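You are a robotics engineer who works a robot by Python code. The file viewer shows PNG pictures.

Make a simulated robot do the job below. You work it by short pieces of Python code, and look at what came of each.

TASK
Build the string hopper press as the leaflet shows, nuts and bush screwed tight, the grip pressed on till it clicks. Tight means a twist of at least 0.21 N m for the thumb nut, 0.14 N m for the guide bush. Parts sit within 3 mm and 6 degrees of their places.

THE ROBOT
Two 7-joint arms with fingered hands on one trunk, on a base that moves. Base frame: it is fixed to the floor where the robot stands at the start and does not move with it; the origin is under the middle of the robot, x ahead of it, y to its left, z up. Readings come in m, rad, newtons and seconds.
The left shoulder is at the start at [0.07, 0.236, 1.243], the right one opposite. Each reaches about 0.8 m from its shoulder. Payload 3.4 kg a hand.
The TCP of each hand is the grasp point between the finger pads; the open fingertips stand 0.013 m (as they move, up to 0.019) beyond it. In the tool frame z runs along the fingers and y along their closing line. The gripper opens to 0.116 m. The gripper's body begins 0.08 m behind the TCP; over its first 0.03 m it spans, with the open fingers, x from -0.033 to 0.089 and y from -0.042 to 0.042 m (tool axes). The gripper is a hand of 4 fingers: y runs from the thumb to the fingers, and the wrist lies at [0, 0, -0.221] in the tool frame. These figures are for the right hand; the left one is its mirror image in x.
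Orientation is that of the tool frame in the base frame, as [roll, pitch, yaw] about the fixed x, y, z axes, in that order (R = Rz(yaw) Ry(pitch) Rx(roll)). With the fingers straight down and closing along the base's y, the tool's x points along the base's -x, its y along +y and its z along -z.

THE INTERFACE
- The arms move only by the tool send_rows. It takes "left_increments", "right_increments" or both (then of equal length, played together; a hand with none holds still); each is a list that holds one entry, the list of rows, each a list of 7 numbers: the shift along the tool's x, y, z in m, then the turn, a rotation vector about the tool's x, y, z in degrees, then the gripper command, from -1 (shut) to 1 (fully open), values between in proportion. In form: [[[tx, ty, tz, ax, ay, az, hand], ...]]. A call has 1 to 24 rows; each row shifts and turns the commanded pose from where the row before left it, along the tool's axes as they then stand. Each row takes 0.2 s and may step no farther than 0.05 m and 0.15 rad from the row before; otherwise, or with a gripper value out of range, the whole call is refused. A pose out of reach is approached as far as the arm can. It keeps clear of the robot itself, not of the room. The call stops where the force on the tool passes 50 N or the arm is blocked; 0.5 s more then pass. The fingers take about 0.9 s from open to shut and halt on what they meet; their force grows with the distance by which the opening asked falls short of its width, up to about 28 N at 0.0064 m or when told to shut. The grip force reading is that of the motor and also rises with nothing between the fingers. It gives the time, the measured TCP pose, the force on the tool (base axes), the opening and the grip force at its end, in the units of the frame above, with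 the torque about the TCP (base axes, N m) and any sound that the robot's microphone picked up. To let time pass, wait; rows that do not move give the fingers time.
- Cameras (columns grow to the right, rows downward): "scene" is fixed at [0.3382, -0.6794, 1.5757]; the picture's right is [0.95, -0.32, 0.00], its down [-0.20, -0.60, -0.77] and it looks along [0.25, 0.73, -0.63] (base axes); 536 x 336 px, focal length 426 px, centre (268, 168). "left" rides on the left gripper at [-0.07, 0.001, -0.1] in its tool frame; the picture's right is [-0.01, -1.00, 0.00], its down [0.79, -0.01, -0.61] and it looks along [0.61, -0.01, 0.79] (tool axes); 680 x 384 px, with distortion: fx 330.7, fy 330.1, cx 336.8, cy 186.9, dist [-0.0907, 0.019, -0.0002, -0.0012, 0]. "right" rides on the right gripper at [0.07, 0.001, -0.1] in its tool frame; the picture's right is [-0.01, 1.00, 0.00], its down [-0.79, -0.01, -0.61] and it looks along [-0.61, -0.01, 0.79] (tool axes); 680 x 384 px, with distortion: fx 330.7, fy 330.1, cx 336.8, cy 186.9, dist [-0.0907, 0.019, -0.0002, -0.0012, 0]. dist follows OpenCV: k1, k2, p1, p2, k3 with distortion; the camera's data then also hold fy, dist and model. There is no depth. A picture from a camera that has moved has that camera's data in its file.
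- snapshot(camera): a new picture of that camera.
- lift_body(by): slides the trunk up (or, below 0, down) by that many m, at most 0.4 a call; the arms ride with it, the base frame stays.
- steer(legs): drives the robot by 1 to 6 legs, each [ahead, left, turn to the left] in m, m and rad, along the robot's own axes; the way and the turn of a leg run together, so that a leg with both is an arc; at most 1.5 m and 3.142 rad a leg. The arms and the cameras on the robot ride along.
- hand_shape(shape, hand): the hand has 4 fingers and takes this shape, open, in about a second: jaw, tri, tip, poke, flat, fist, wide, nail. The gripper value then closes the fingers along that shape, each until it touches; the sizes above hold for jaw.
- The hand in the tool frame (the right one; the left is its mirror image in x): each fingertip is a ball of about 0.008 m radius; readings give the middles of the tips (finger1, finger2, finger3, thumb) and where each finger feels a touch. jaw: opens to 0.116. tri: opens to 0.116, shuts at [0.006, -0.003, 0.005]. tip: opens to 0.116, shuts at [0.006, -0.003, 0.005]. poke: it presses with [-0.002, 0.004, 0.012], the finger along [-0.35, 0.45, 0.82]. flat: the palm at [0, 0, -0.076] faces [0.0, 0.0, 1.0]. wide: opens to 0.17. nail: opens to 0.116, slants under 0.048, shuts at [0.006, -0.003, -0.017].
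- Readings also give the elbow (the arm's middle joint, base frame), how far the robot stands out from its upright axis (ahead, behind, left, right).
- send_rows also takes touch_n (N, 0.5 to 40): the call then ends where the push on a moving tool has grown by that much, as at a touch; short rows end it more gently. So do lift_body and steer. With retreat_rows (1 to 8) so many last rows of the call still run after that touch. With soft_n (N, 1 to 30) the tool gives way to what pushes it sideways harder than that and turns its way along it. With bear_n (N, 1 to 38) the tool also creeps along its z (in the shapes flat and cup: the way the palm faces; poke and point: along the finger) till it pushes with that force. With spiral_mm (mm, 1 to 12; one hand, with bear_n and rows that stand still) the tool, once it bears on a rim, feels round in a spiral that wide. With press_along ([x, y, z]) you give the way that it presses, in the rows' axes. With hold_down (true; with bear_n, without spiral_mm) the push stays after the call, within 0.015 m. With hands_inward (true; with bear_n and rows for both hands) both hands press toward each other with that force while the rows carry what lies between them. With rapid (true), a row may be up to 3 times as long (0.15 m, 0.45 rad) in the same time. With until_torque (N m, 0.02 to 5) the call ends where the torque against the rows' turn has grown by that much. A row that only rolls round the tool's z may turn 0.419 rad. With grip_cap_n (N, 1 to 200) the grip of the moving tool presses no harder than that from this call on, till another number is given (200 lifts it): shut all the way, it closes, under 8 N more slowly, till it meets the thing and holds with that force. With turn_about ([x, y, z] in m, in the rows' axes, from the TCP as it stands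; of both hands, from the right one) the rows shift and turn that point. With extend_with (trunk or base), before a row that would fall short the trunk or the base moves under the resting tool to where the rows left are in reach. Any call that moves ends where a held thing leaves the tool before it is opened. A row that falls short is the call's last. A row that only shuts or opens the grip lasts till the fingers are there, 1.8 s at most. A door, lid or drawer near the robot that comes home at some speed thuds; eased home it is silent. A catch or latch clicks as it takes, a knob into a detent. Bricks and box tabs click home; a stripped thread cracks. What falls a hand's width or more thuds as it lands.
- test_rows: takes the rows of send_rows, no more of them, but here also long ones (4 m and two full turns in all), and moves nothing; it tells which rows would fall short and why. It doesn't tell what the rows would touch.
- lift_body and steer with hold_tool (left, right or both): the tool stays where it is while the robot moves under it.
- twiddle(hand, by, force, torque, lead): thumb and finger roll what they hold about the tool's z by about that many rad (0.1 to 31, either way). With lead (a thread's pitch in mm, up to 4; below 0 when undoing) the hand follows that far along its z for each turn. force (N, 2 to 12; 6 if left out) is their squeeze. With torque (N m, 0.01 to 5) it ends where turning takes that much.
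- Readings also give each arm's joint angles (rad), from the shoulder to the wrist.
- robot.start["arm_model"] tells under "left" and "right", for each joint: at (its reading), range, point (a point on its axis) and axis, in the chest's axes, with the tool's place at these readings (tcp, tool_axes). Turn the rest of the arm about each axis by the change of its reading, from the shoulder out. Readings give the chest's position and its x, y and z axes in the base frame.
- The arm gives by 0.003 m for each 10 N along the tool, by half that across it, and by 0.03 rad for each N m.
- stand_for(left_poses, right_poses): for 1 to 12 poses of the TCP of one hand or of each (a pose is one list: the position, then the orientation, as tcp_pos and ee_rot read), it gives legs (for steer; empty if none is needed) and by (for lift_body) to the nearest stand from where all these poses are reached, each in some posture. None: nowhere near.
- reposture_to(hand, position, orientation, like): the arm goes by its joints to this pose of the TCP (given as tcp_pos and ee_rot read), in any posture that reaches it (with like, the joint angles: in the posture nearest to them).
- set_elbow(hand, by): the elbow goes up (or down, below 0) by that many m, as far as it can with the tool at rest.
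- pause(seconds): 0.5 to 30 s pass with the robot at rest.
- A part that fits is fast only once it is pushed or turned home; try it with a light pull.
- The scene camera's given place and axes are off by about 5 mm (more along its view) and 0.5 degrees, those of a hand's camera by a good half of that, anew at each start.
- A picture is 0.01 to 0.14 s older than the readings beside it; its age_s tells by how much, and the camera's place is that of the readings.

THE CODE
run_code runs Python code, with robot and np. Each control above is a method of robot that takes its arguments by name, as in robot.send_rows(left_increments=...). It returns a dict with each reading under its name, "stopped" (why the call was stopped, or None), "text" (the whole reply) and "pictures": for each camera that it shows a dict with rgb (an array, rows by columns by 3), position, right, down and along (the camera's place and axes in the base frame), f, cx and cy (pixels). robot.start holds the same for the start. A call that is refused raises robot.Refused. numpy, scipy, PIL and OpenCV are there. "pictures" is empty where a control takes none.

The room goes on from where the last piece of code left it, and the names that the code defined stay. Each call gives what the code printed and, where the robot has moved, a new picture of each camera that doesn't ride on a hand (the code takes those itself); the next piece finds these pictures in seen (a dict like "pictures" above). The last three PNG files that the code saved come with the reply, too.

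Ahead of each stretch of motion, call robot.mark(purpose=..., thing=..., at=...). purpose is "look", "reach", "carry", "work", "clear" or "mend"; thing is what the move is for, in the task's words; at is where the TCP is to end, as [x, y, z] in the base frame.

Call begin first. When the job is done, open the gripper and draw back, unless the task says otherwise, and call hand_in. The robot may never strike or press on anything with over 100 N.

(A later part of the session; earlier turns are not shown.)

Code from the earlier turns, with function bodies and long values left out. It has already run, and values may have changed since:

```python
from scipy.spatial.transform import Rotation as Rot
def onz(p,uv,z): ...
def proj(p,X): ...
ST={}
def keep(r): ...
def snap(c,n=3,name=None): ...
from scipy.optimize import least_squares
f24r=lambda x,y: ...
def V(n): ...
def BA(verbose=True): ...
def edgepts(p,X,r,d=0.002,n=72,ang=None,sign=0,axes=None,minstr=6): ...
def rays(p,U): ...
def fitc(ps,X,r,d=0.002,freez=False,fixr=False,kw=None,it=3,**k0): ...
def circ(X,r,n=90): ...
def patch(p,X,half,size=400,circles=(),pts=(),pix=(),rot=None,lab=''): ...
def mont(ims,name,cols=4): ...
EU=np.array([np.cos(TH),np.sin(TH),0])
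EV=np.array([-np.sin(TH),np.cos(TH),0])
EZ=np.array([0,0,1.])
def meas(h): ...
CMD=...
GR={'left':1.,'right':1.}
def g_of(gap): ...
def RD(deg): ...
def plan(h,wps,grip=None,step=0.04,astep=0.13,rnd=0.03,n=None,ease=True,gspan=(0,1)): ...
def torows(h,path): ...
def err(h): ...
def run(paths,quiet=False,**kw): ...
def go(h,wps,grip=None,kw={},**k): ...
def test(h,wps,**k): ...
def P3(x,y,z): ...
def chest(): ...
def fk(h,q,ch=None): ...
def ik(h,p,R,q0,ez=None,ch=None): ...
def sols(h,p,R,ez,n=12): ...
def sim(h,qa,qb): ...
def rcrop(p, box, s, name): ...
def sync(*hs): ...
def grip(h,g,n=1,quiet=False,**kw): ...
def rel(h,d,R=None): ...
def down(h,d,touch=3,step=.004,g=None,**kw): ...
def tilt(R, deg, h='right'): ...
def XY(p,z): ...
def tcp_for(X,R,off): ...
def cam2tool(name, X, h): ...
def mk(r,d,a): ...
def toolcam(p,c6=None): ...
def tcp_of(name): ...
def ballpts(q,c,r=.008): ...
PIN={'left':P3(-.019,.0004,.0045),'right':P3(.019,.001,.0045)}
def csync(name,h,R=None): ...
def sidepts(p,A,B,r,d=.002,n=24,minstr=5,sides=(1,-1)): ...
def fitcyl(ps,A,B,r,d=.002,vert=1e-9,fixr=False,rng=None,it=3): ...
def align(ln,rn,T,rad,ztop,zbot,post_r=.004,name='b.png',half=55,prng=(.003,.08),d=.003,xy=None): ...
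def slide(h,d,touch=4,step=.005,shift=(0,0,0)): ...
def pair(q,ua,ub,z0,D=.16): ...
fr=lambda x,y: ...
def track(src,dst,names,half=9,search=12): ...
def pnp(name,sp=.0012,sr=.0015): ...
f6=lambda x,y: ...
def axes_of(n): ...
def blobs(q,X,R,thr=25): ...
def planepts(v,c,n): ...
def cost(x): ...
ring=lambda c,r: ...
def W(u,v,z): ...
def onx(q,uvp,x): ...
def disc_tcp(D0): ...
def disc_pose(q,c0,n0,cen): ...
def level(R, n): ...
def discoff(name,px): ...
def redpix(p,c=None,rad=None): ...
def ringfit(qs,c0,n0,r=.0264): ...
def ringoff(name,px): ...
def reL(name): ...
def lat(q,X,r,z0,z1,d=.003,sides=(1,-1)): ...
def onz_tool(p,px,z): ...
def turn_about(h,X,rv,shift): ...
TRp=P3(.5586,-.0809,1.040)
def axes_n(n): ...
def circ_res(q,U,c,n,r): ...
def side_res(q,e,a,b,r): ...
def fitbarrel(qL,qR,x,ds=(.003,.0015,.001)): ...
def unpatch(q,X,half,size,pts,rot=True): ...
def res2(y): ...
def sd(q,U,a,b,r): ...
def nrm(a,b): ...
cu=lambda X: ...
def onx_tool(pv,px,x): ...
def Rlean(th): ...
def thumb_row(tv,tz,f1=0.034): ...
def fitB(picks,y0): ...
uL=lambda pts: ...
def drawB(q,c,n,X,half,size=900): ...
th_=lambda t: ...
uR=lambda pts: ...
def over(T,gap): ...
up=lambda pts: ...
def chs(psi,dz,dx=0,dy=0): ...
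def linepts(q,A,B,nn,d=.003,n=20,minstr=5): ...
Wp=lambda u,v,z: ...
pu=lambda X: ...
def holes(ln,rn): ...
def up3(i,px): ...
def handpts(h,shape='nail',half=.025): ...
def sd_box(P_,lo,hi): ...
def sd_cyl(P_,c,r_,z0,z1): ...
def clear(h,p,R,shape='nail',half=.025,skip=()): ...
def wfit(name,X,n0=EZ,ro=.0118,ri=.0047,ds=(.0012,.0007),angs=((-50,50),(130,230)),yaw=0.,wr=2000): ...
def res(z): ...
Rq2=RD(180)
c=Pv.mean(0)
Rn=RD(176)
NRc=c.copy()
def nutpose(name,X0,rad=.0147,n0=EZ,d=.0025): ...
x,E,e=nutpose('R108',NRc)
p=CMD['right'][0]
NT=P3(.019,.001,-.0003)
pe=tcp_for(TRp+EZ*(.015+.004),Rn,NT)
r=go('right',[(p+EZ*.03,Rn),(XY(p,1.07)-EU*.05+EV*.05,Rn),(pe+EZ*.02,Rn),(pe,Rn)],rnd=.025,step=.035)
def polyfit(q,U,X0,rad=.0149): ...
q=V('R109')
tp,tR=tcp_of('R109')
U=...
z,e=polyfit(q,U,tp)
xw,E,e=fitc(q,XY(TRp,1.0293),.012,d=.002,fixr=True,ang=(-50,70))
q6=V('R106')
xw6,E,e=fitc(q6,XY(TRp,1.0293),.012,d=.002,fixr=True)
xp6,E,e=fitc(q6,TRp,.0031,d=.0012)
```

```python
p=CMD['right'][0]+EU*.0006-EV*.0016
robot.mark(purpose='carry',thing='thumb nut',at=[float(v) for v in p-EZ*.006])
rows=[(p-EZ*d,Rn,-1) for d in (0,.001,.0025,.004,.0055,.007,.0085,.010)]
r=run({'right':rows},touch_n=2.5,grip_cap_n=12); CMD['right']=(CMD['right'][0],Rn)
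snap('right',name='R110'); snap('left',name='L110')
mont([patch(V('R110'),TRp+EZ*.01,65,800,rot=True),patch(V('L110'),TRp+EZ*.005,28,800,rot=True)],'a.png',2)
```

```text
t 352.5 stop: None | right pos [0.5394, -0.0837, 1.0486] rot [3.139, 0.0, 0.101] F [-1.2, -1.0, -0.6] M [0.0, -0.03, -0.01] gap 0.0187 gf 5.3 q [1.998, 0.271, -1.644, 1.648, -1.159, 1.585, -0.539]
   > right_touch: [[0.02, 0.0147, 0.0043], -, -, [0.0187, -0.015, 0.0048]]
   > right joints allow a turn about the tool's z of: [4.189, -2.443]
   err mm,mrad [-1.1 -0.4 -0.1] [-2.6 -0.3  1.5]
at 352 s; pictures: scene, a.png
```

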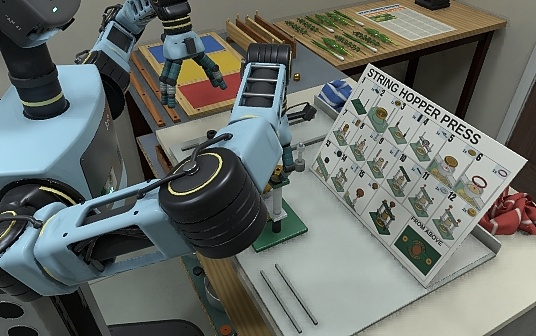

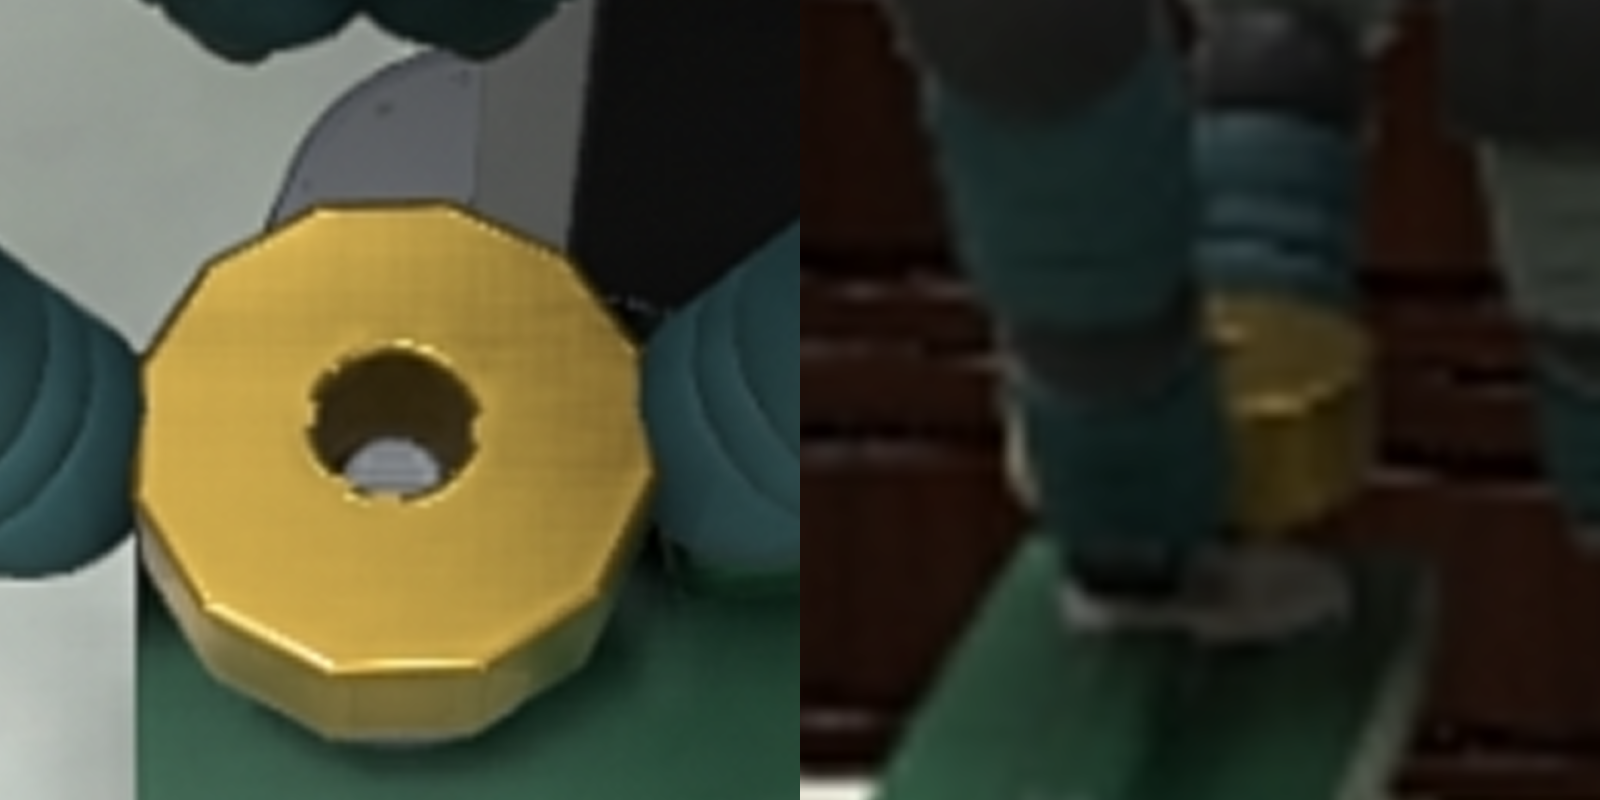

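```python
robot.mark(purpose='work',thing='thumb nut',at=[float(v) for v in CMD['right'][0]-EZ*.005])
r=grip('right',-1,n=5,bear_n=3); CMD['right']=(CMD['right'][0],Rn)
print(r['text'][-600:])
def nut_tau(r,h,off):
    p,R=meas(h); F=np.array(r.get(h+'_mean force',r[h+'_force']),float); M=np.array(r[h+'_moment'],float)
    return (M-np.cross(R@np.array(off),np.array(r[h+'_force'],float)))[2]
```

```text
t 354.0 stop: None | right pos [0.54, -0.0835, 1.0451] rot [3.139, -0.002, 0.101] F [-1.8, -0.6, 3.6] M [0.01, -0.04, -0.02] gap 0.0182 gf 12.0 q [1.995, 0.272, -1.646, 1.655, -1.164, 1.58, -0.536]
   > right_touch: [[0.0195, 0.0153, 0.0031], -, -, [0.0193, -0.015, 0.0044]]
   > right joints allow a turn about the tool's z of: [4.189, -2.443]
   err mm,mrad [-0.5 -0.2 -3.6] [-2.4 -2.2  1.5]
   tips [[0.018, 0.0201, 0.0043], [-0.0191, 0.0069, 0.0035], [-0.019, -0.0043, 0.0034], [0.0173, -0.0204, 0.0038]]
.0043], [-0.0191, 0.0069, 0.0035], [-0.019, -0.0043, 0.0034], [0.0173, -0.0204, 0.0038]]
right_touch: [[0.0195, 0.0153, 0.0031], -, -, [0.0193, -0.015, 0.0044]]
right_joint angles: [1.995, 0.272, -1.646, 1.655, -1.164, 1.58, -0.536]
right_elbow: [0.386, -0.3501, 1.2568]
right joints allow a turn about the tool's z of: [4.189, -2.443]
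trunk travel left (down, up): [-0.651, 0.289]
robot x, y, heading: [0.1406, -0.0024, -0.234]
stands out: [0.501, 0.263, 0.578, 0.337]
chest position: [0.1428, -0.0005, 1.1443]
chest axes: [[0.973, -0.2307, -0.0013], [0.2307, 0.973, -0.0012], [0.0016, 0.0008, 1.0]]
at 354 s; pictures: scene
```

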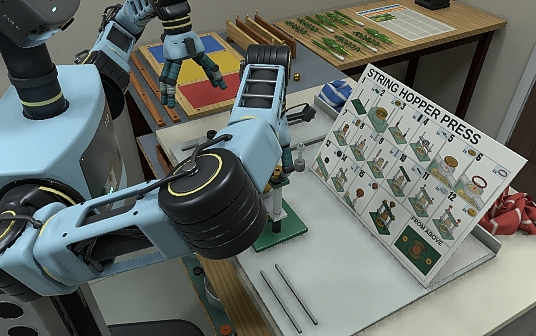

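```python
from PIL import Image
pL=snap('left',name='L111'); pR=snap('right',name='R111'); pS=snap('scene',name='S111')
Image.fromarray(pL['rgb']).resize((1360,768),Image.LANCZOS).save('a.png')
Image.fromarray(pR['rgb']).resize((1360,768),Image.LANCZOS).save('b.png')
Image.fromarray(pS['rgb']).resize((1340,840),Image.LANCZOS).save('c.png')
print(ST['text'])
```

```text
time: 354.0
left_tcp_pos: [0.4534, 0.1905, 1.0913]
left_ee_rot: [-3.131, -0.251, -1.254]
left_force: [-0.1, 0.7, 0.3]
left_mean force: [0.02, 0.03, 0.2]
left_moment: [-0.01, 0.01, 0.01]
left_finger_gap: 0.1158
left_grasp_force: 0.0
left_shape: tip
left_fingertips: [[-0.0191, 0.0661, 0.0051], [0.0194, 0.0662, 0.0053], [0.0196, -0.0653, 0.0055], [-0.0177, -0.0657, 0.0056]]
left_joint angles: [2.248, 1.66, -1.457, 2.508, -0.927, 1.805, 1.559]
left_elbow: [0.329, 0.4802, 1.1504]
right_tcp_pos: [0.54, -0.0835, 1.0451]
right_ee_rot: [3.139, -0.002, 0.101]
right_force: [-1.8, -0.6, 3.6]
right_mean force: [-0.79, -0.03, 1.72]
right_moment: [0.01, -0.04, -0.02]
right_finger_gap: 0.0182
right_grasp_force: 12.0
right_shape: tip
right_fingertips: [[0.018, 0.0201, 0.0043], [-0.0191, 0.0069, 0.0035], [-0.019, -0.0043, 0.0034], [0.0173, -0.0204, 0.0038]]
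right_touch: [[0.0195, 0.0153, 0.0031], -, -, [0.0193, -0.015, 0.0044]]
right_joint angles: [1.995, 0.272, -1.646, 1.655, -1.164, 1.58, -0.536]
right_elbow: [0.386, -0.3501, 1.2568]
right joints allow a turn about the tool's z of: [4.189, -2.443]
trunk travel left (down, up): [-0.651, 0.289]
robot x, y, heading: [0.1406, -0.0024, -0.234]
stands out: [0.501, 0.263, 0.578, 0.337]
chest position: [0.1428, -0.0005, 1.1443]
chest axes: [[0.973, -0.2307, -0.0013], [0.2307, 0.973, -0.0012], [0.0016, 0.0008, 1.0]]
at 354 s; pictures: a.png, b.png, c.png
```

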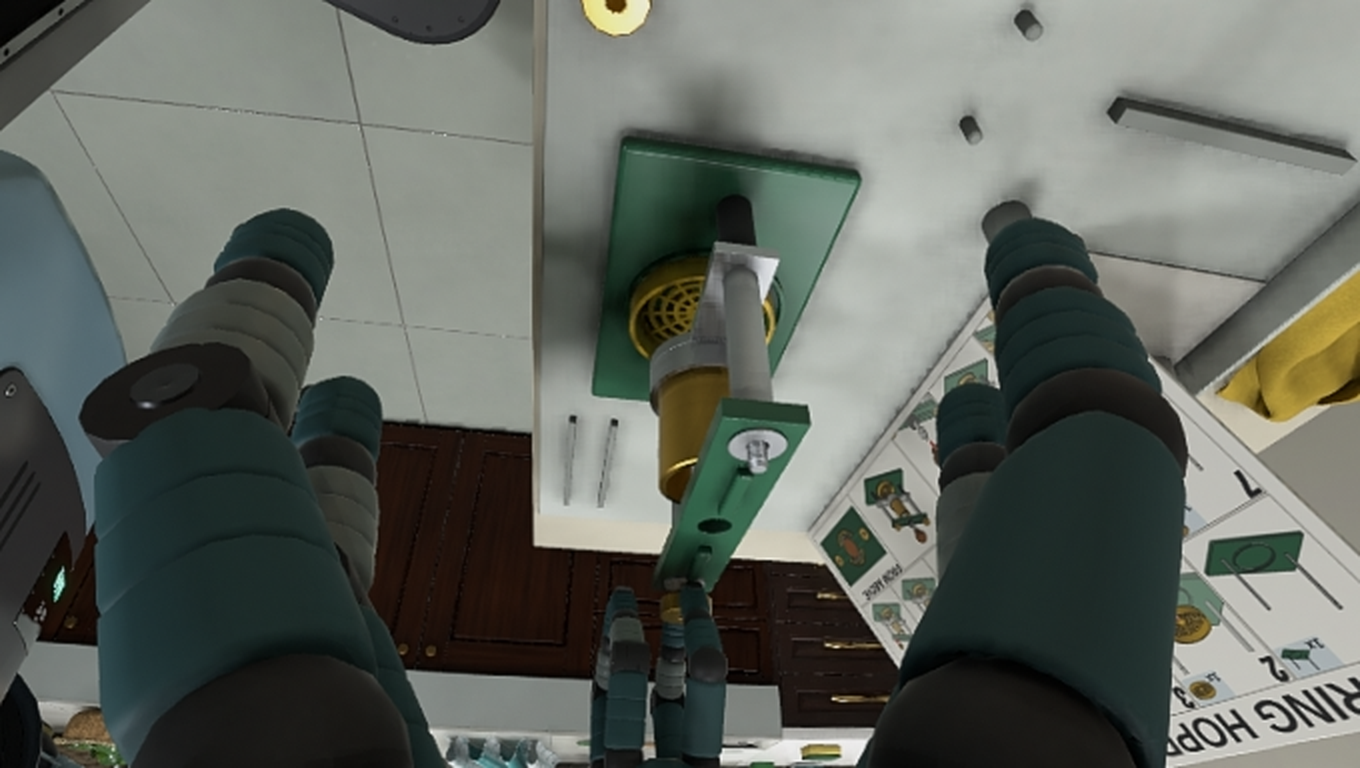

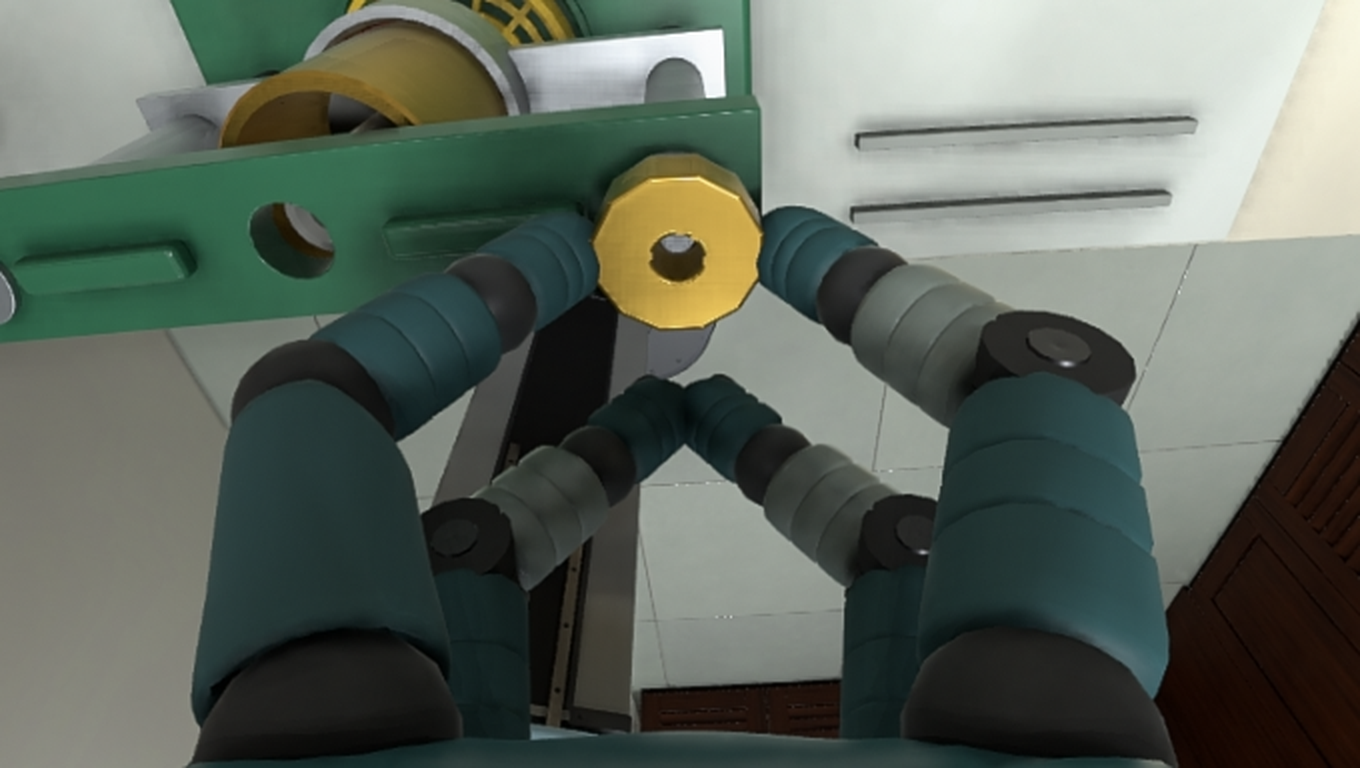

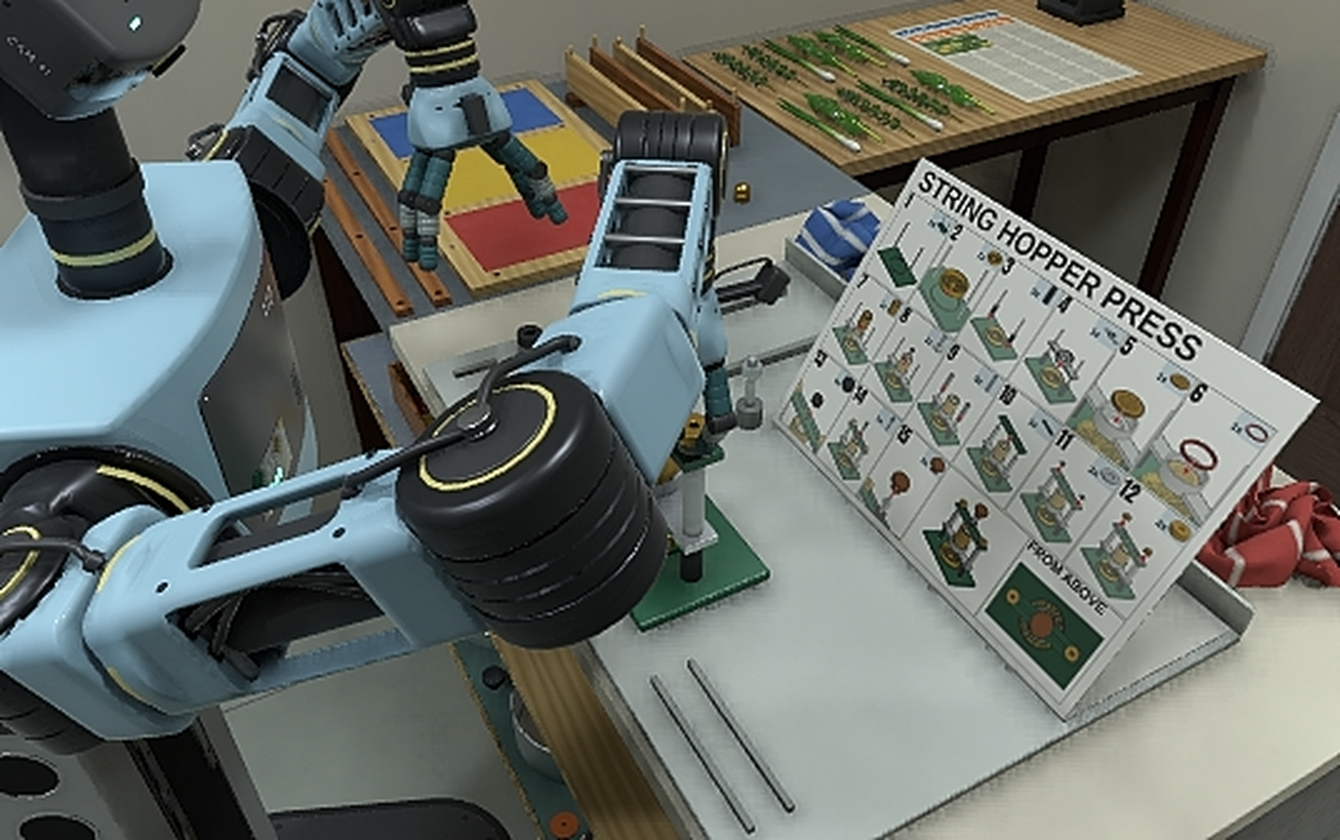

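```python
def yawof(R):
    # angle d such that R ~ RD(d)
    a=Rot.from_matrix(R@RD(0).T).as_rotvec(); return np.degrees(a[2])
def stroke(h,deg,off,step=10,shift=(0,0,0),quiet=False,**kw):
    n=int(np.ceil(abs(deg)/step-1e-6)); p,R=meas(h); s=R.T@np.array(shift,float)
    rows=[]; Q=np.eye(3)
    for i in range(n):
        k=min(n,2); d=(Q.T@s/k) if i<k else np.zeros(3)
        rows.append([*map(float,d),0,0,float(deg/n),float(GR[h])]); Q=Q@Rot.from_rotvec([0,0,np.radians(deg/n)]).as_matrix()
    r=robot.send_rows(**{h+'_increments':[rows]},turn_about=[float(x) for x in off],**kw); keep(r); sync(h)
    if not quiet: rep(r,h,off)
    return r
def rep(r,h,off):
    p,R=meas(h); F=np.array(r[h+'_force']); X=p+R@np.array(off)
    print('t',r['time'],'stop:',r['stopped'],'yaw %.1f'%yawof(R),'axis',X.round(4),'F',F,'Ftool',(R.T@F).round(1),'M',r[h+'_moment'],'tau %.3f'%nut_tau(r,h,off),'gf',r[h+'_grasp_force'])
    print('    touch',r.get(h+'_touch'),'tips',r[h+'_fingertips'])
    known=('time','left_','right_','trunk travel','robot x','stands out','chest ')
    for l in r['text'].split('\n'):
        if not l.startswith(known): print('   >',l)
OFFR=np.array([0.0195,0.0005,0.])
p,R=meas('right'); print(p+R@OFFR,yawof(R))
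robot.mark(purpose='work',thing='thumb nut',at=[0.548,-0.0645,1.0448])
r=stroke('right',50,OFFR,step=10,bear_n=3,until_torque=0.2)
pR=snap('right',name='R112'); pL=snap('left',name='L112')
mont([patch(V('R111'),(338,125),90,500,rot=False),patch(pR,(338,125),90,500,rot=False),patch(V('L111'),(350,260),70,500,rot=True),patch(pL,(350,260),70,500,rot=True)],'a.png',2)
```

```text
[ 0.5595 -0.082   1.0451] 176.08649415712745
Traceback (most recent call last):
  File "code183", line 23, in <module>
    r=stroke('right',50,OFFR,step=10,bear_n=3,until_torque=0.2)
  File "code183", line 10, in stroke
    r=robot.send_rows(**{h+'_increments':[rows]},turn_about=[float(x) for x in off],**kw); keep(r); sync(h)
Refused: row 1 steps farther than a row can; nothing moved
at 354 s; pictures: scene
```

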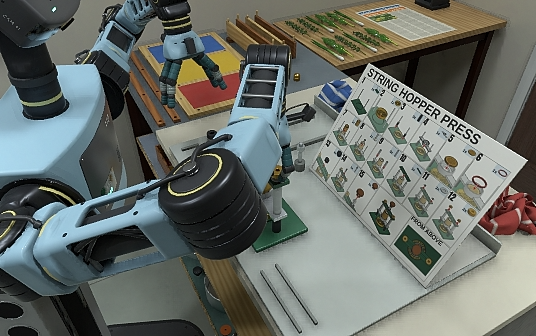

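```python
r=stroke('right',51,OFFR,step=8.5,bear_n=3,until_torque=0.2)
pR=snap('right',name='R112'); pL=snap('left',name='L112')
mont([patch(V('R111'),(338,125),90,500,rot=False),patch(pR,(338,125),90,500,rot=False),patch(V('L111'),(350,260),70,500,rot=True),patch(pL,(350,260),70,500,rot=True)],'a.png',2)
```

```text
t 355.8 stop: None yaw 125.3 axis [ 0.5603 -0.0823  1.0453] F [1.1 0.1 1.9] Ftool [ 0.7 -0.8 -1.9] M [-0.03, -0.01, -0.01] tau -0.027 gf 12.5
    touch [[0.0202, 0.0148, 0.0039], None, None, [0.017, -0.0149, 0.0038]] tips [[0.018, 0.0201, 0.0043], [-0.0187, 0.0053, 0.0039], [-0.019, -0.0043, 0.0034], [0.0173, -0.0204, 0.0038]]
   > right joints allow a turn about the tool's z of: [3.316, -3.316]
at 356 s; pictures: scene, a.png
```

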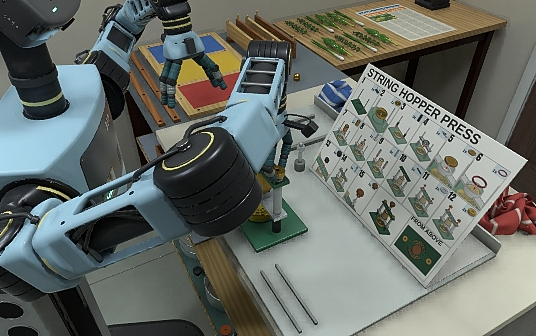

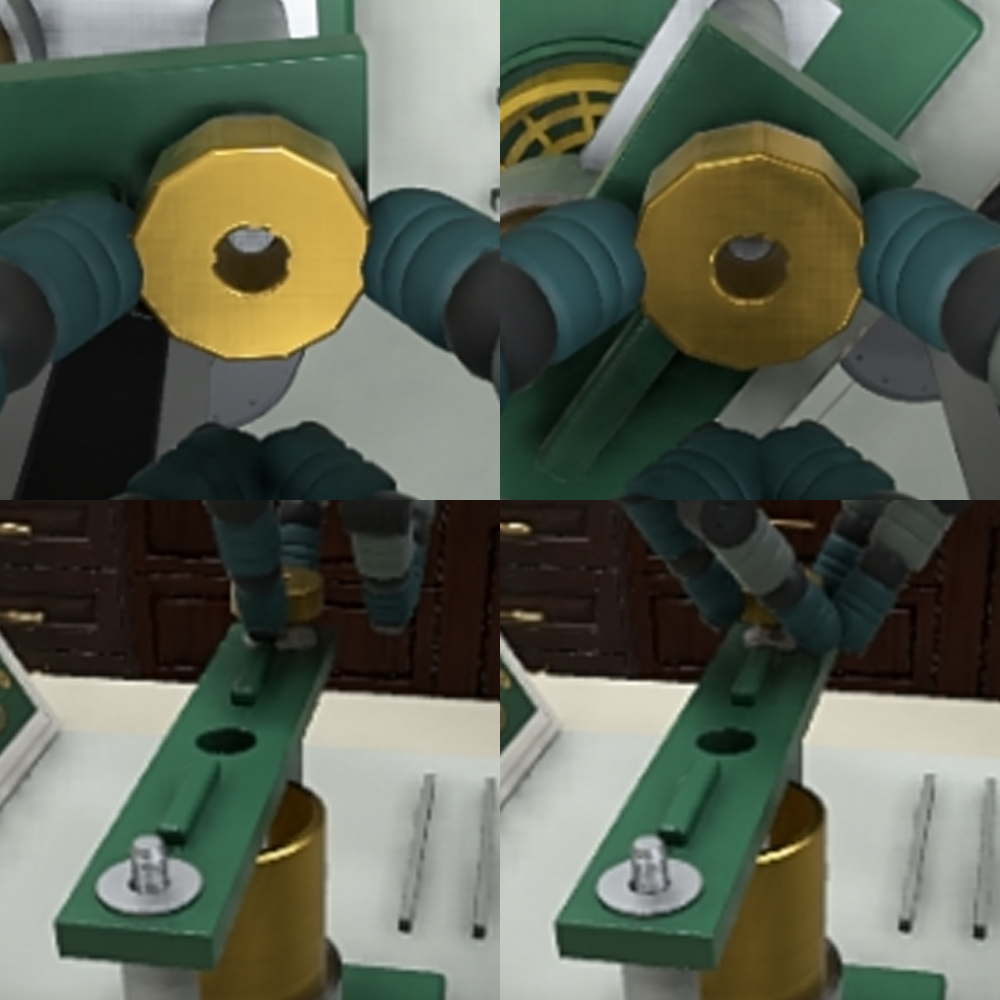

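```python
OFFR=np.array([0.019,0.0003,0.])
print(robot.test_rows(right_increments=[[[0,0,0,0,0,8.5,-1]]*21],turn_about=list(OFFR))['text'])
```

```text
every row is in reach
right fingertips at the last pose, as now bent (base frame): [[0.572, -0.067, 1.042], [0.59, -0.104, 1.042], [0.583, -0.111, 1.043], [0.545, -0.097, 1.042]]
at 356 s; pictures: scene
```

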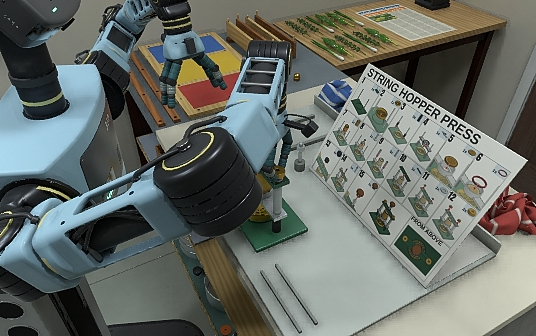

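```python
robot.mark(purpose='work',thing='thumb nut',at=[0.5755,-0.093,1.0445])
r=stroke('right',170,OFFR,step=8.5,bear_n=3,until_torque=0.15)
print(r['right_joint angles'])
pR=snap('right',name='R113'); pL=snap('left',name='L113')
mont([patch(V('R112'),(338,125),90,500,rot=False),patch(pR,(338,125),90,500,rot=False),patch(V('L112'),(350,260),70,500,rot=True),patch(pL,(350,260),70,500,rot=True)],'a.png',2)
```

```text
t 360.4 stop: None yaw -45.0 axis [ 0.5586 -0.0813  1.0453] F [0.3 2.  1.6] Ftool [ 0.9  1.8 -1.6] M [0.01, -0.01, -0.02] tau 0.014 gf 11.8
    touch [[0.0186, 0.0139, 0.0038], None, None, [0.0173, -0.0135, 0.0034]] tips [[0.0186, 0.0189, 0.0044], [-0.0187, 0.0053, 0.0039], [-0.019, -0.0043, 0.0034], [0.0173, -0.0204, 0.0038]]
   > right joints allow a turn about the tool's z of: [0.349, -6.283]
[2.347, 0.105, -2.126, 1.499, -0.731, 1.306, 3.002]
at 360 s; pictures: scene, a.png
```

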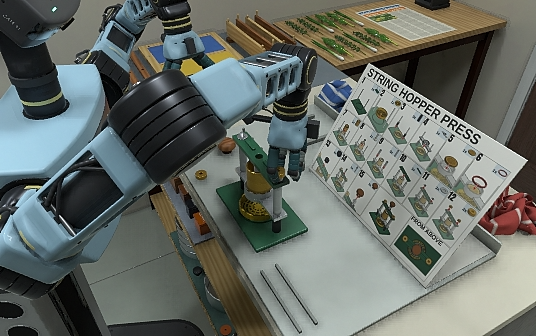

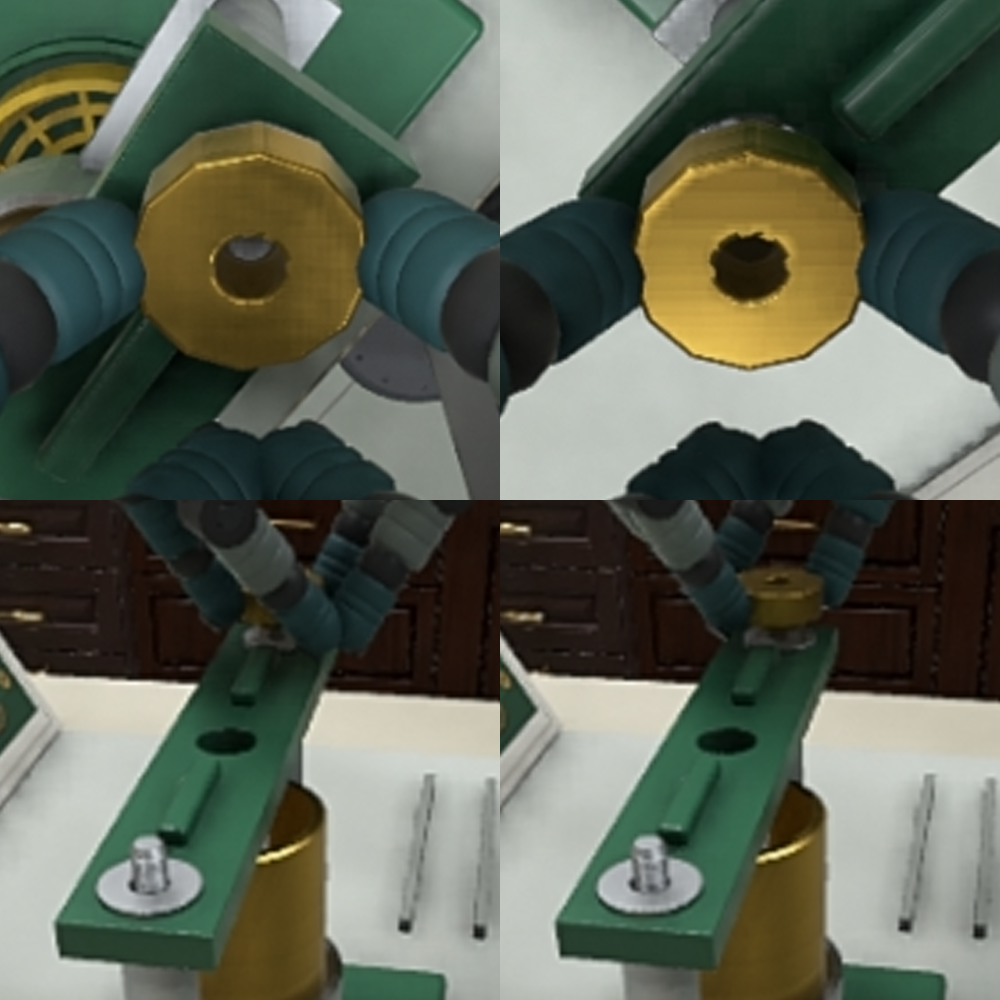

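```python
pL=snap('left',n=8,name='L113'); pR=snap('right',n=8,name='R113')
c=proj(pL,np.array([0.5586,-0.0809,1.037]))[0]; print(c)
mont([patch(V('L111'),c,22,500,rot=True),patch(pL,c,22,500,rot=True),patch(V('R111'),(338,127),20,500,rot=False),patch(pR,(338,130),20,500,rot=False)],'a.png',2)
for n in ['R111','R112','R113']:
    p,R=tcp_of(n); x,E,e=nutpose(n,p+R@np.array([.019,0,-.001])); print(n,x.round(4),cam2tool(n,x[:3],'right').round(4))
```

```text
[344.3275 299.1123]
R111 [ 0.5581 -0.0806  1.0472  0.0145] [ 0.0193  0.0012 -0.0003]
R112 [ 0.5575 -0.0807  1.0489  0.0145] [ 0.0187  0.0011 -0.002 ]
R113 [ 0.5589 -0.0819  1.0462  0.0145] [ 0.0186  0.0011 -0.002 ]
at 360 s; pictures: a.png
```

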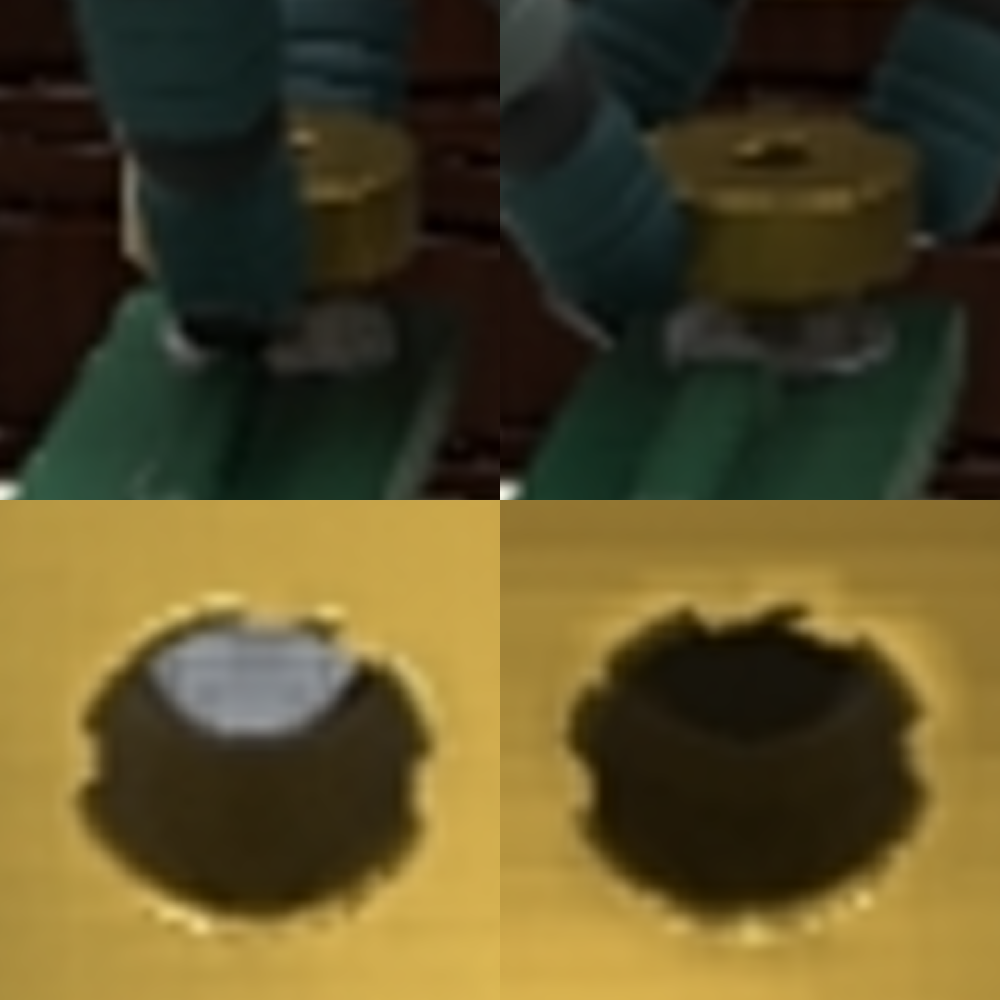

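```python
a=V('L111')['acc']; b=V('L113')['acc']
np.set_printoptions(linewidth=220)
for x in (331,333,335,337):
    ya=(a[288:316,x,0]+a[288:316,x,1])/2-a[288:316,x,2]; yb=(b[288:316,x,0]+b[288:316,x,1])/2-b[288:316,x,2]
    print(x); print(ya.round().astype(int)); print(yb.round().astype(int))
```

```text
331
[ 4  4  4  5  4  5  6  9 13 18 21 23 24 23 23 23 24 26 27 27 27 23 16  9  3  0 -1  0]
[ 3  3  3  3  3  4  6 10 15 19 21 23 23 22 22 23 24 26 27 26 20 10 -1 -6 -6 -6 -6 -5]
333
[ 5  4  4  5  6  6  7 10 16 24 30 32 33 32 32 32 34 36 36 34 34 29 20  8 -2 -7 -7 -8]
[ 2  1  1  3  5  6  8 12 20 27 31 33 33 32 33 34 37 37 36 34 29 19  7 -1 -4 -4 -2  1]
335
[ 4  4  6  7  7  7  9 13 20 28 33 34 34 34 34 37 40 40 37 34 34 32 25 13  0 -6 -8 -8]
[ 1  1  3  5  6  7 11 18 27 34 36 37 37 37 39 41 42 39 36 34 33 29 22 13  7  4  3  7]
337
[  3   4   6   8   8   8   9  13  20  26  30  30  29  30  31  36  42  42  38  35  35  34  29  17   3  -6  -9 -10]
[ 2  2  4  6  6  8 14 23 32 37 39 39 39 40 44 48 47 41 36 35 35 35 31 23 14  8  4  9]
at 360 s; pictures: none, as the robot has not moved
```

```python
def unwind(h,deg,off,gap=.044,dz=0.,step=20):
    g=g_of(gap); n=int(np.ceil(abs(deg)/step)); w=np.ones(n+2); w[0]=.5; w[-1]=.3; w[-2]=.7; w=w/w.sum()
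    rows=[[0,0,0,0,0,0,g]]+[[0,0,float(-dz*k),0,0,float(-deg*k),g] for k in w]
    return rows
rows=unwind('right',330,OFFR,dz=.001)
try: print(robot.test_rows(right_increments=[rows],turn_about=list(OFFR))['text'])
except Exception as e: print(e)
print(len(rows),g_of(.044))
```

```text
every row is in reach
right fingertips at the last pose, as now bent (base frame): [[0.576, -0.074, 1.042], [0.58, -0.114, 1.042], [0.571, -0.118, 1.043], [0.542, -0.091, 1.042]]
20 -0.24137931034482762
at 360 s; pictures: scene
```

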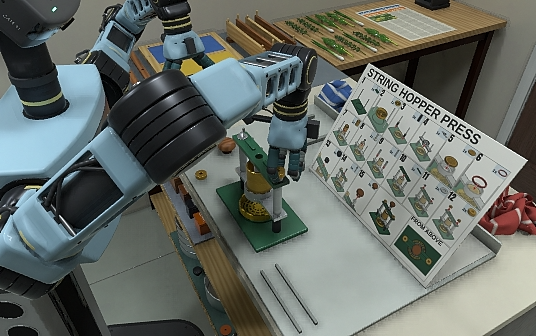

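```python
def unwind(h,deg,off,gap=.048,dz=0.,step=18,up=.005,shift=(0,0,0)):
    g=g_of(gap); n=int(np.ceil(abs(deg)/step)); w=np.ones(n+2); w[0]=.5; w[-1]=.3; w[-2]=.7; w=w/w.sum()
    z=np.zeros(len(w)); z[:2]=up/2; z[-3:]=(dz-up)/3
    rows=[[0,0,0,0,0,0,g]]+[[0,0,float(-zz),0,0,float(-deg*k),g] for k,zz in zip(w,z)]
    r=robot.send_rows(**{h+'_increments':[rows]},turn_about=[float(x) for x in off],rapid=True); keep(r); GR[h]=g; sync(h); rep(r,h,off); print('   q',r[h+'_joint angles']); return r
robot.mark(purpose='work',thing='thumb nut',at=[0.5677,-0.0985,1.0463])
r=unwind('right',330,OFFR,dz=.001)
pR=snap('right',name='R114'); pL=snap('left',name='L114')
p,R=tcp_of('R114'); x,E,e=nutpose('R114',p+R@np.array([.019,0,0])); print(x.round(4),cam2tool('R114',x[:3],'right').round(4))
mont([patch(pR,(338,125),120,500,rot=False,circles=[x]),patch(pL,(350,280),50,500,rot=True)],'a.png',2)
```

```text
t 366.3 stop: None yaw -75.0 axis [ 0.5576 -0.0815  1.0443] F [1.2 0.3 0.2] Ftool [-0.2  1.2 -0.2] M [-0.03, 0.0, -0.03] tau -0.007 gf 0.0
    touch None tips [[0.019, 0.0327, 0.0056], [-0.0197, 0.032, 0.0046], [-0.0194, -0.0325, 0.0042], [0.018, -0.0321, 0.0043]]
   > right joints allow a turn about the tool's z of: [6.109, -0.524]
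   q [1.806, 0.267, -1.466, 1.553, -1.346, 1.742, -2.489]
[ 0.5598 -0.0819  1.0472  0.0145] [ 0.0191  0.0017 -0.003 ]
at 366 s; pictures: scene, a.png
```

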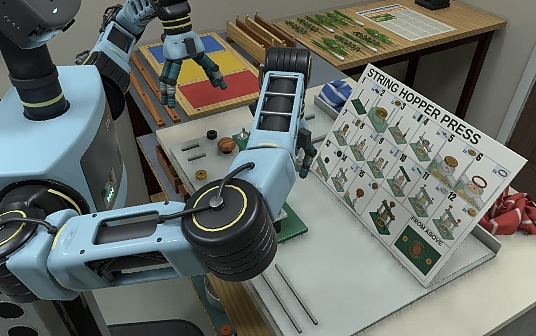

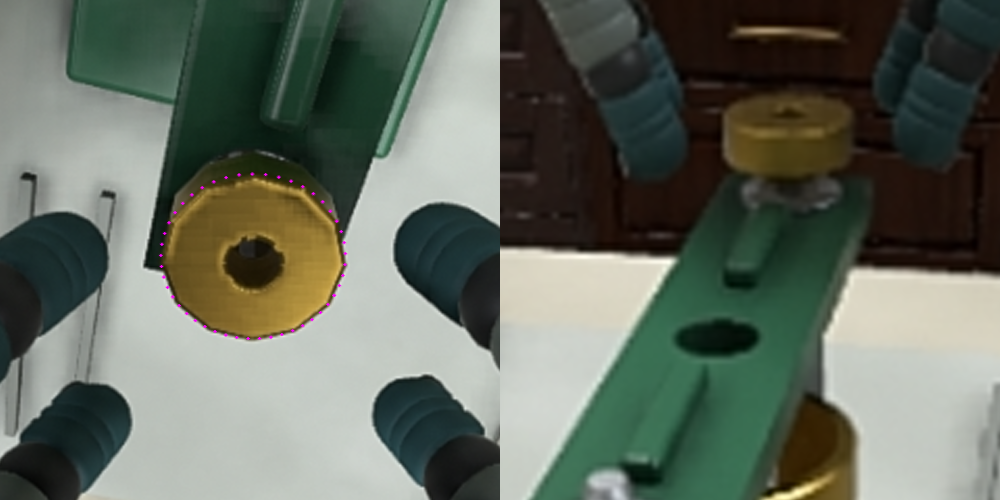

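```python
def pinch(h,d=(0,0,0),cap=12):
    rows=[[*map(float,d),0,0,0,g_of(.034)],[0,0,0,0,0,0,-1],[0,0,0,0,0,0,-1]]
    r=robot.send_rows(**{h+'_increments':[rows]},grip_cap_n=cap); keep(r); GR[h]=-1; sync(h); return r
def screw(h,deg,off,lead=.00125,tq=.12,step=8.5,nmax=24,**kw):
    n=int(np.ceil(abs(deg)/step-1e-6)); a=deg/n; parts=int(np.ceil(n/nmax)); ns=[len(x) for x in np.array_split(np.arange(n),parts)]
    for k in ns:
        rows=[[0,0,float(lead*a/360),0,0,float(a),-1]]*k
        r=robot.send_rows(**{h+'_increments':[rows]},turn_about=[float(x) for x in off],until_torque=tq,**kw); keep(r); sync(h); rep(r,h,off)
        F=np.array(r[h+'_force'])
        if r['stopped'] or 'torque' in r['text'] or np.hypot(F[0],F[1])>4 or abs(F[2])>5: print('halt'); break
    return r
robot.mark(purpose='work',thing='thumb nut',at=[0.5755,-0.093,1.045])
r=pinch('right',(0,0,-.0015)); rep(r,'right',OFFR)
if np.hypot(*r['right_force'][:2])<3.5:
    r=screw('right',335,OFFR)
pR=snap('right',name='R115'); pL=snap('left',n=6,name='L115')
mont([patch(pR,(338,125),120,500,rot=False),patch(pL,(350,280),50,500,rot=True)],'a.png',2)
```

```text
t 368.2 stop: None yaw -75.0 axis [ 0.5577 -0.0819  1.047 ] F [0.1 0.5 0. ] Ftool [ 0.4  0.3 -0. ] M [-0.01, -0.01, 0.0] tau 0.006 gf 0.0
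    touch None tips [[0.0189, 0.0229, 0.0041], [-0.0194, 0.0059, 0.0037], [-0.0194, -0.0211, 0.0037], [0.0175, -0.0232, 0.0047]]
   > right joints allow a turn about the tool's z of: [6.109, -0.524]
t 372.8 stop: None yaw 117.2 axis [ 0.5586 -0.0815  1.0441] F [-1.1  1.5  0.9] Ftool [-1.9 -0.  -0.9] M [0.0, 0.03, 0.06] tau 0.060 gf 11.9
    touch [[0.0176, 0.0149, 0.0042], None, None, [0.0204, -0.0136, 0.0039]] tips [[0.0191, 0.0206, 0.0037], [-0.0192, 0.0045, 0.0053], [-0.0188, -0.0061, 0.0054], [0.0194, -0.0191, 0.0038]]
   > right joints allow a turn about the tool's z of: [3.142, -3.491]
t 378.3 stop: None yaw -49.9 axis [ 0.5588 -0.0808  1.0471] F [ 1.7  1.4 -2.1] Ftool [-0.4  2.2  2.1] M [-0.09, -0.09, -0.02] tau 0.021 gf 11.9
    touch [[0.0177, 0.0149, 0.0038], None, None, [0.0184, -0.0138, 0.0042]] tips [[0.0191, 0.0206, 0.0037], [-0.0192, 0.0045, 0.0053], [-0.0188, -0.0061, 0.0054], [0.0181, -0.0189, 0.0045]]
   > right joints allow a turn about the tool's z of: [0.175, -6.283]
at 378 s; pictures: scene, a.png
```

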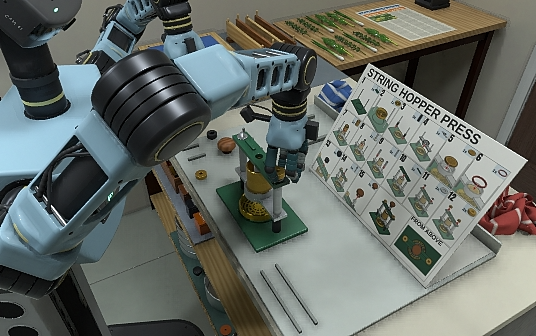

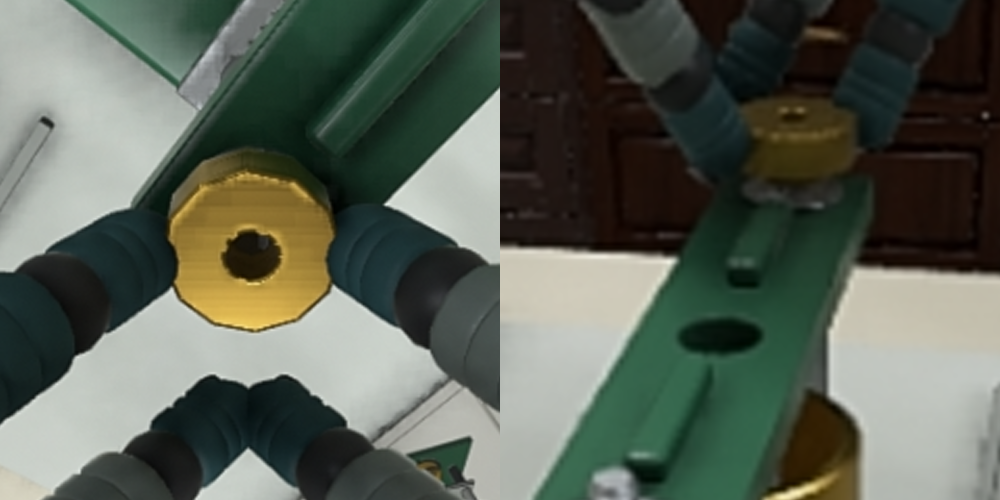

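```python
robot.mark(purpose='work',thing='thumb nut',at=[0.5677,-0.0985,1.0455])
r=unwind('right',335,OFFR,dz=.0005)
pR=snap('right',name='R116'); pL=snap('left',n=8,name='L116')
c=proj(pL,np.array([0.5586,-0.0809,1.037]))[0]
mont([patch(V('R114'),(338,125),80,500,rot=False),patch(pR,(338,125),80,500,rot=False),patch(V('L114'),c,25,500,rot=True),patch(pL,c,25,500,rot=True)],'a.png',2)
a=V('L114')['acc']; b=V('L116')['acc']
for x in (337,342,347):
    ya=(a[288:316,x,0]+a[288:316,x,1])/2-a[288:316,x,2]; yb=(b[288:316,x,0]+b[288:316,x,1])/2-b[288:316,x,2]
    print(x); print(ya.round().astype(int)); print(yb.round().astype(int))
```

```text
t 384.6 stop: None yaw -75.2 axis [ 0.5593 -0.0822  1.0477] F [ 0.2  0.  -0.2] Ftool [-0.1  0.2  0.2] M [0.0, -0.03, 0.05] tau 0.053 gf 0.0
    touch None tips [[0.0194, 0.0317, 0.0033], [-0.019, 0.0325, 0.0049], [-0.0194, -0.0327, 0.0054], [0.0176, -0.0325, 0.004]]
   > right joints allow a turn about the tool's z of: [6.109, -0.524]
   q [1.845, 0.267, -1.501, 1.548, -1.309, 1.719, -2.492]
337
[ 0  2  5  7  6  7 13 23 35 42 44 45 46 47 50 54 53 47 42 40 40 39 34 26 16  9  6 10]
[ 0  1  4  5  7 12 22 30 36 38 39 40 42 45 50 51 46 42 40 39 38 34 27 19 12  8  4  9]
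342
[ 3  4  5  5  6 11 21 33 42 45 47 48 49 49 50 50 47 41 37 33 38 40 38 29 18 11  8  9]
[ 2  3  4  5  8 17 28 36 40 42 43 44 46 49 52 50 44 37 33 38 40 37 28 19 12  9  7  8]
347
[ 5  6  7  7  7 10 19 32 44 50 52 52 53 54 58 59 54 46 40 39 39 38 33 25 15  9  4  7]
[ 5  5  5  6  7 14 25 38 46 49 51 52 53 56 58 54 47 40 38 37 36 33 26 18 12  8  3  6]
at 385 s; pictures: scene, a.png
```

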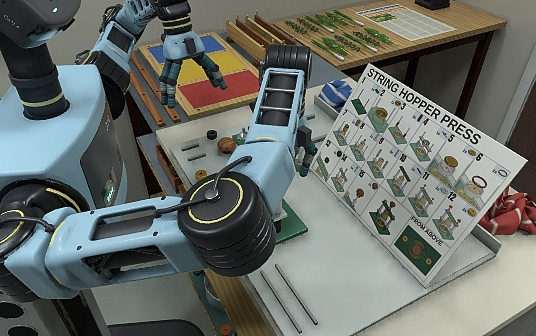

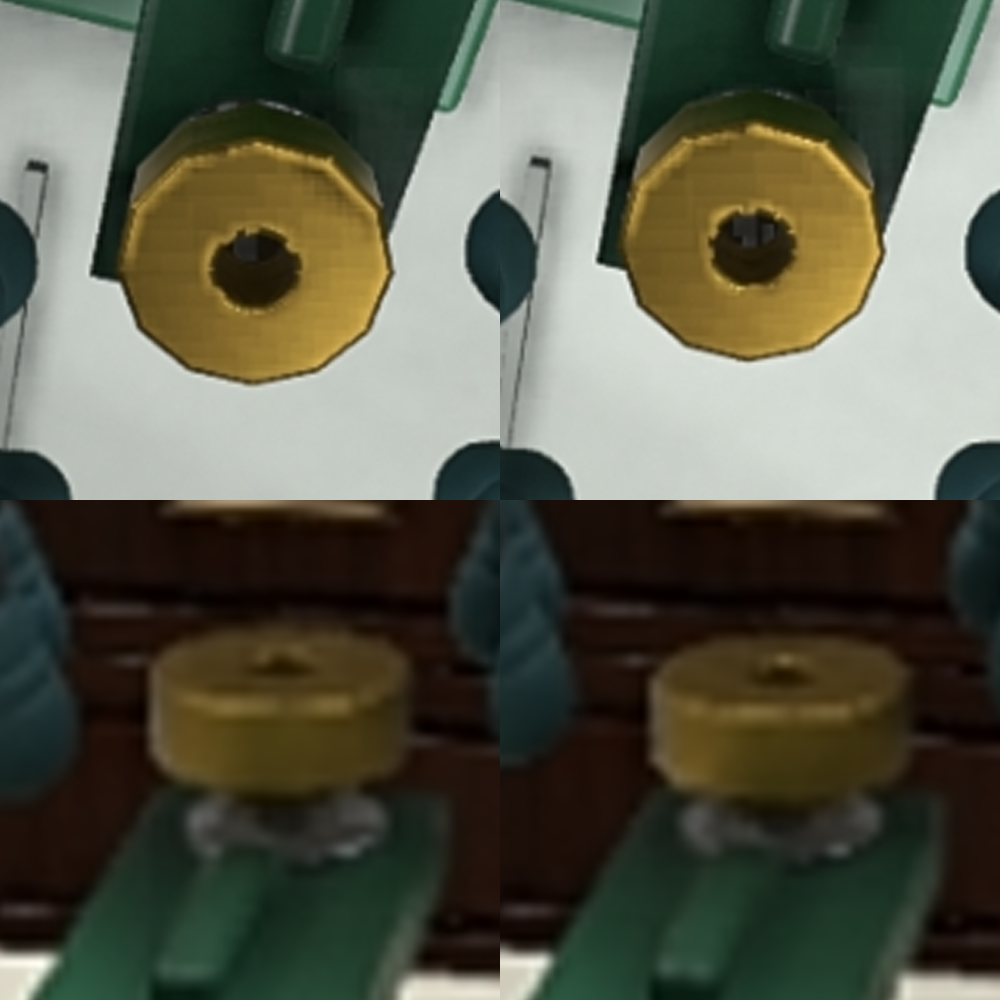

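```python
robot.mark(purpose='work',thing='thumb nut',at=[0.5755,-0.093,1.0447])
r=pinch('right',(0,0,.002)); rep(r,'right',OFFR)
if np.hypot(*r['right_force'][:2])<3.5:
    r=screw('right',335,OFFR,lead=.0012,tq=.15)
pR=snap('right',name='R117'); pL=snap('left',n=6,name='L117')
mont([patch(pR,(338,125),120,500,rot=False),patch(pL,(350,280),50,500,rot=True)],'a.png',2)
r_=robot.snapshot(camera='left'); print(r_.keys())
```

```text
t 386.6 stop: None yaw -75.2 axis [ 0.5591 -0.0815  1.0458] F [-0.5 -0.6  1. ] Ftool [-0.3 -0.7 -1. ] M [0.03, -0.05, 0.01] tau -0.003 gf 6.1
    touch None tips [[0.0193, 0.0226, 0.0051], [-0.0201, 0.0078, 0.0051], [-0.0188, -0.0069, 0.005], [0.0177, -0.0212, 0.0051]]
   > right joints allow a turn about the tool's z of: [6.109, -0.524]
t 389.7 stop: stopped in row 14 (right hand): the torque grew by the amount asked; the commanded pose is now the measured one yaw -170.6 axis [ 0.5571 -0.0825  1.0446] F [-4.1 -0.4  1. ] Ftool [-4. -1. -1.] M [0.03, -0.02, 0.05] tau 0.033 gf 12.8
    touch [[0.0192, 0.0137, 0.0046], None, None, [0.0184, -0.0153, 0.006]] tips [[0.0191, 0.0184, 0.0052], [-0.0188, 0.0045, 0.0049], [-0.0189, -0.0052, 0.0042], [0.0175, -0.0187, 0.0037]]
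   > right joints allow a turn about the tool's z of: [4.538, -2.269]
   > stopped in row 14 (right hand): the torque grew by the amount asked; the commanded pose is now the measured one
halt
dict_keys(['stopped', 'text', 'taken', 'pictures'])
at 390 s; pictures: scene, a.png
```

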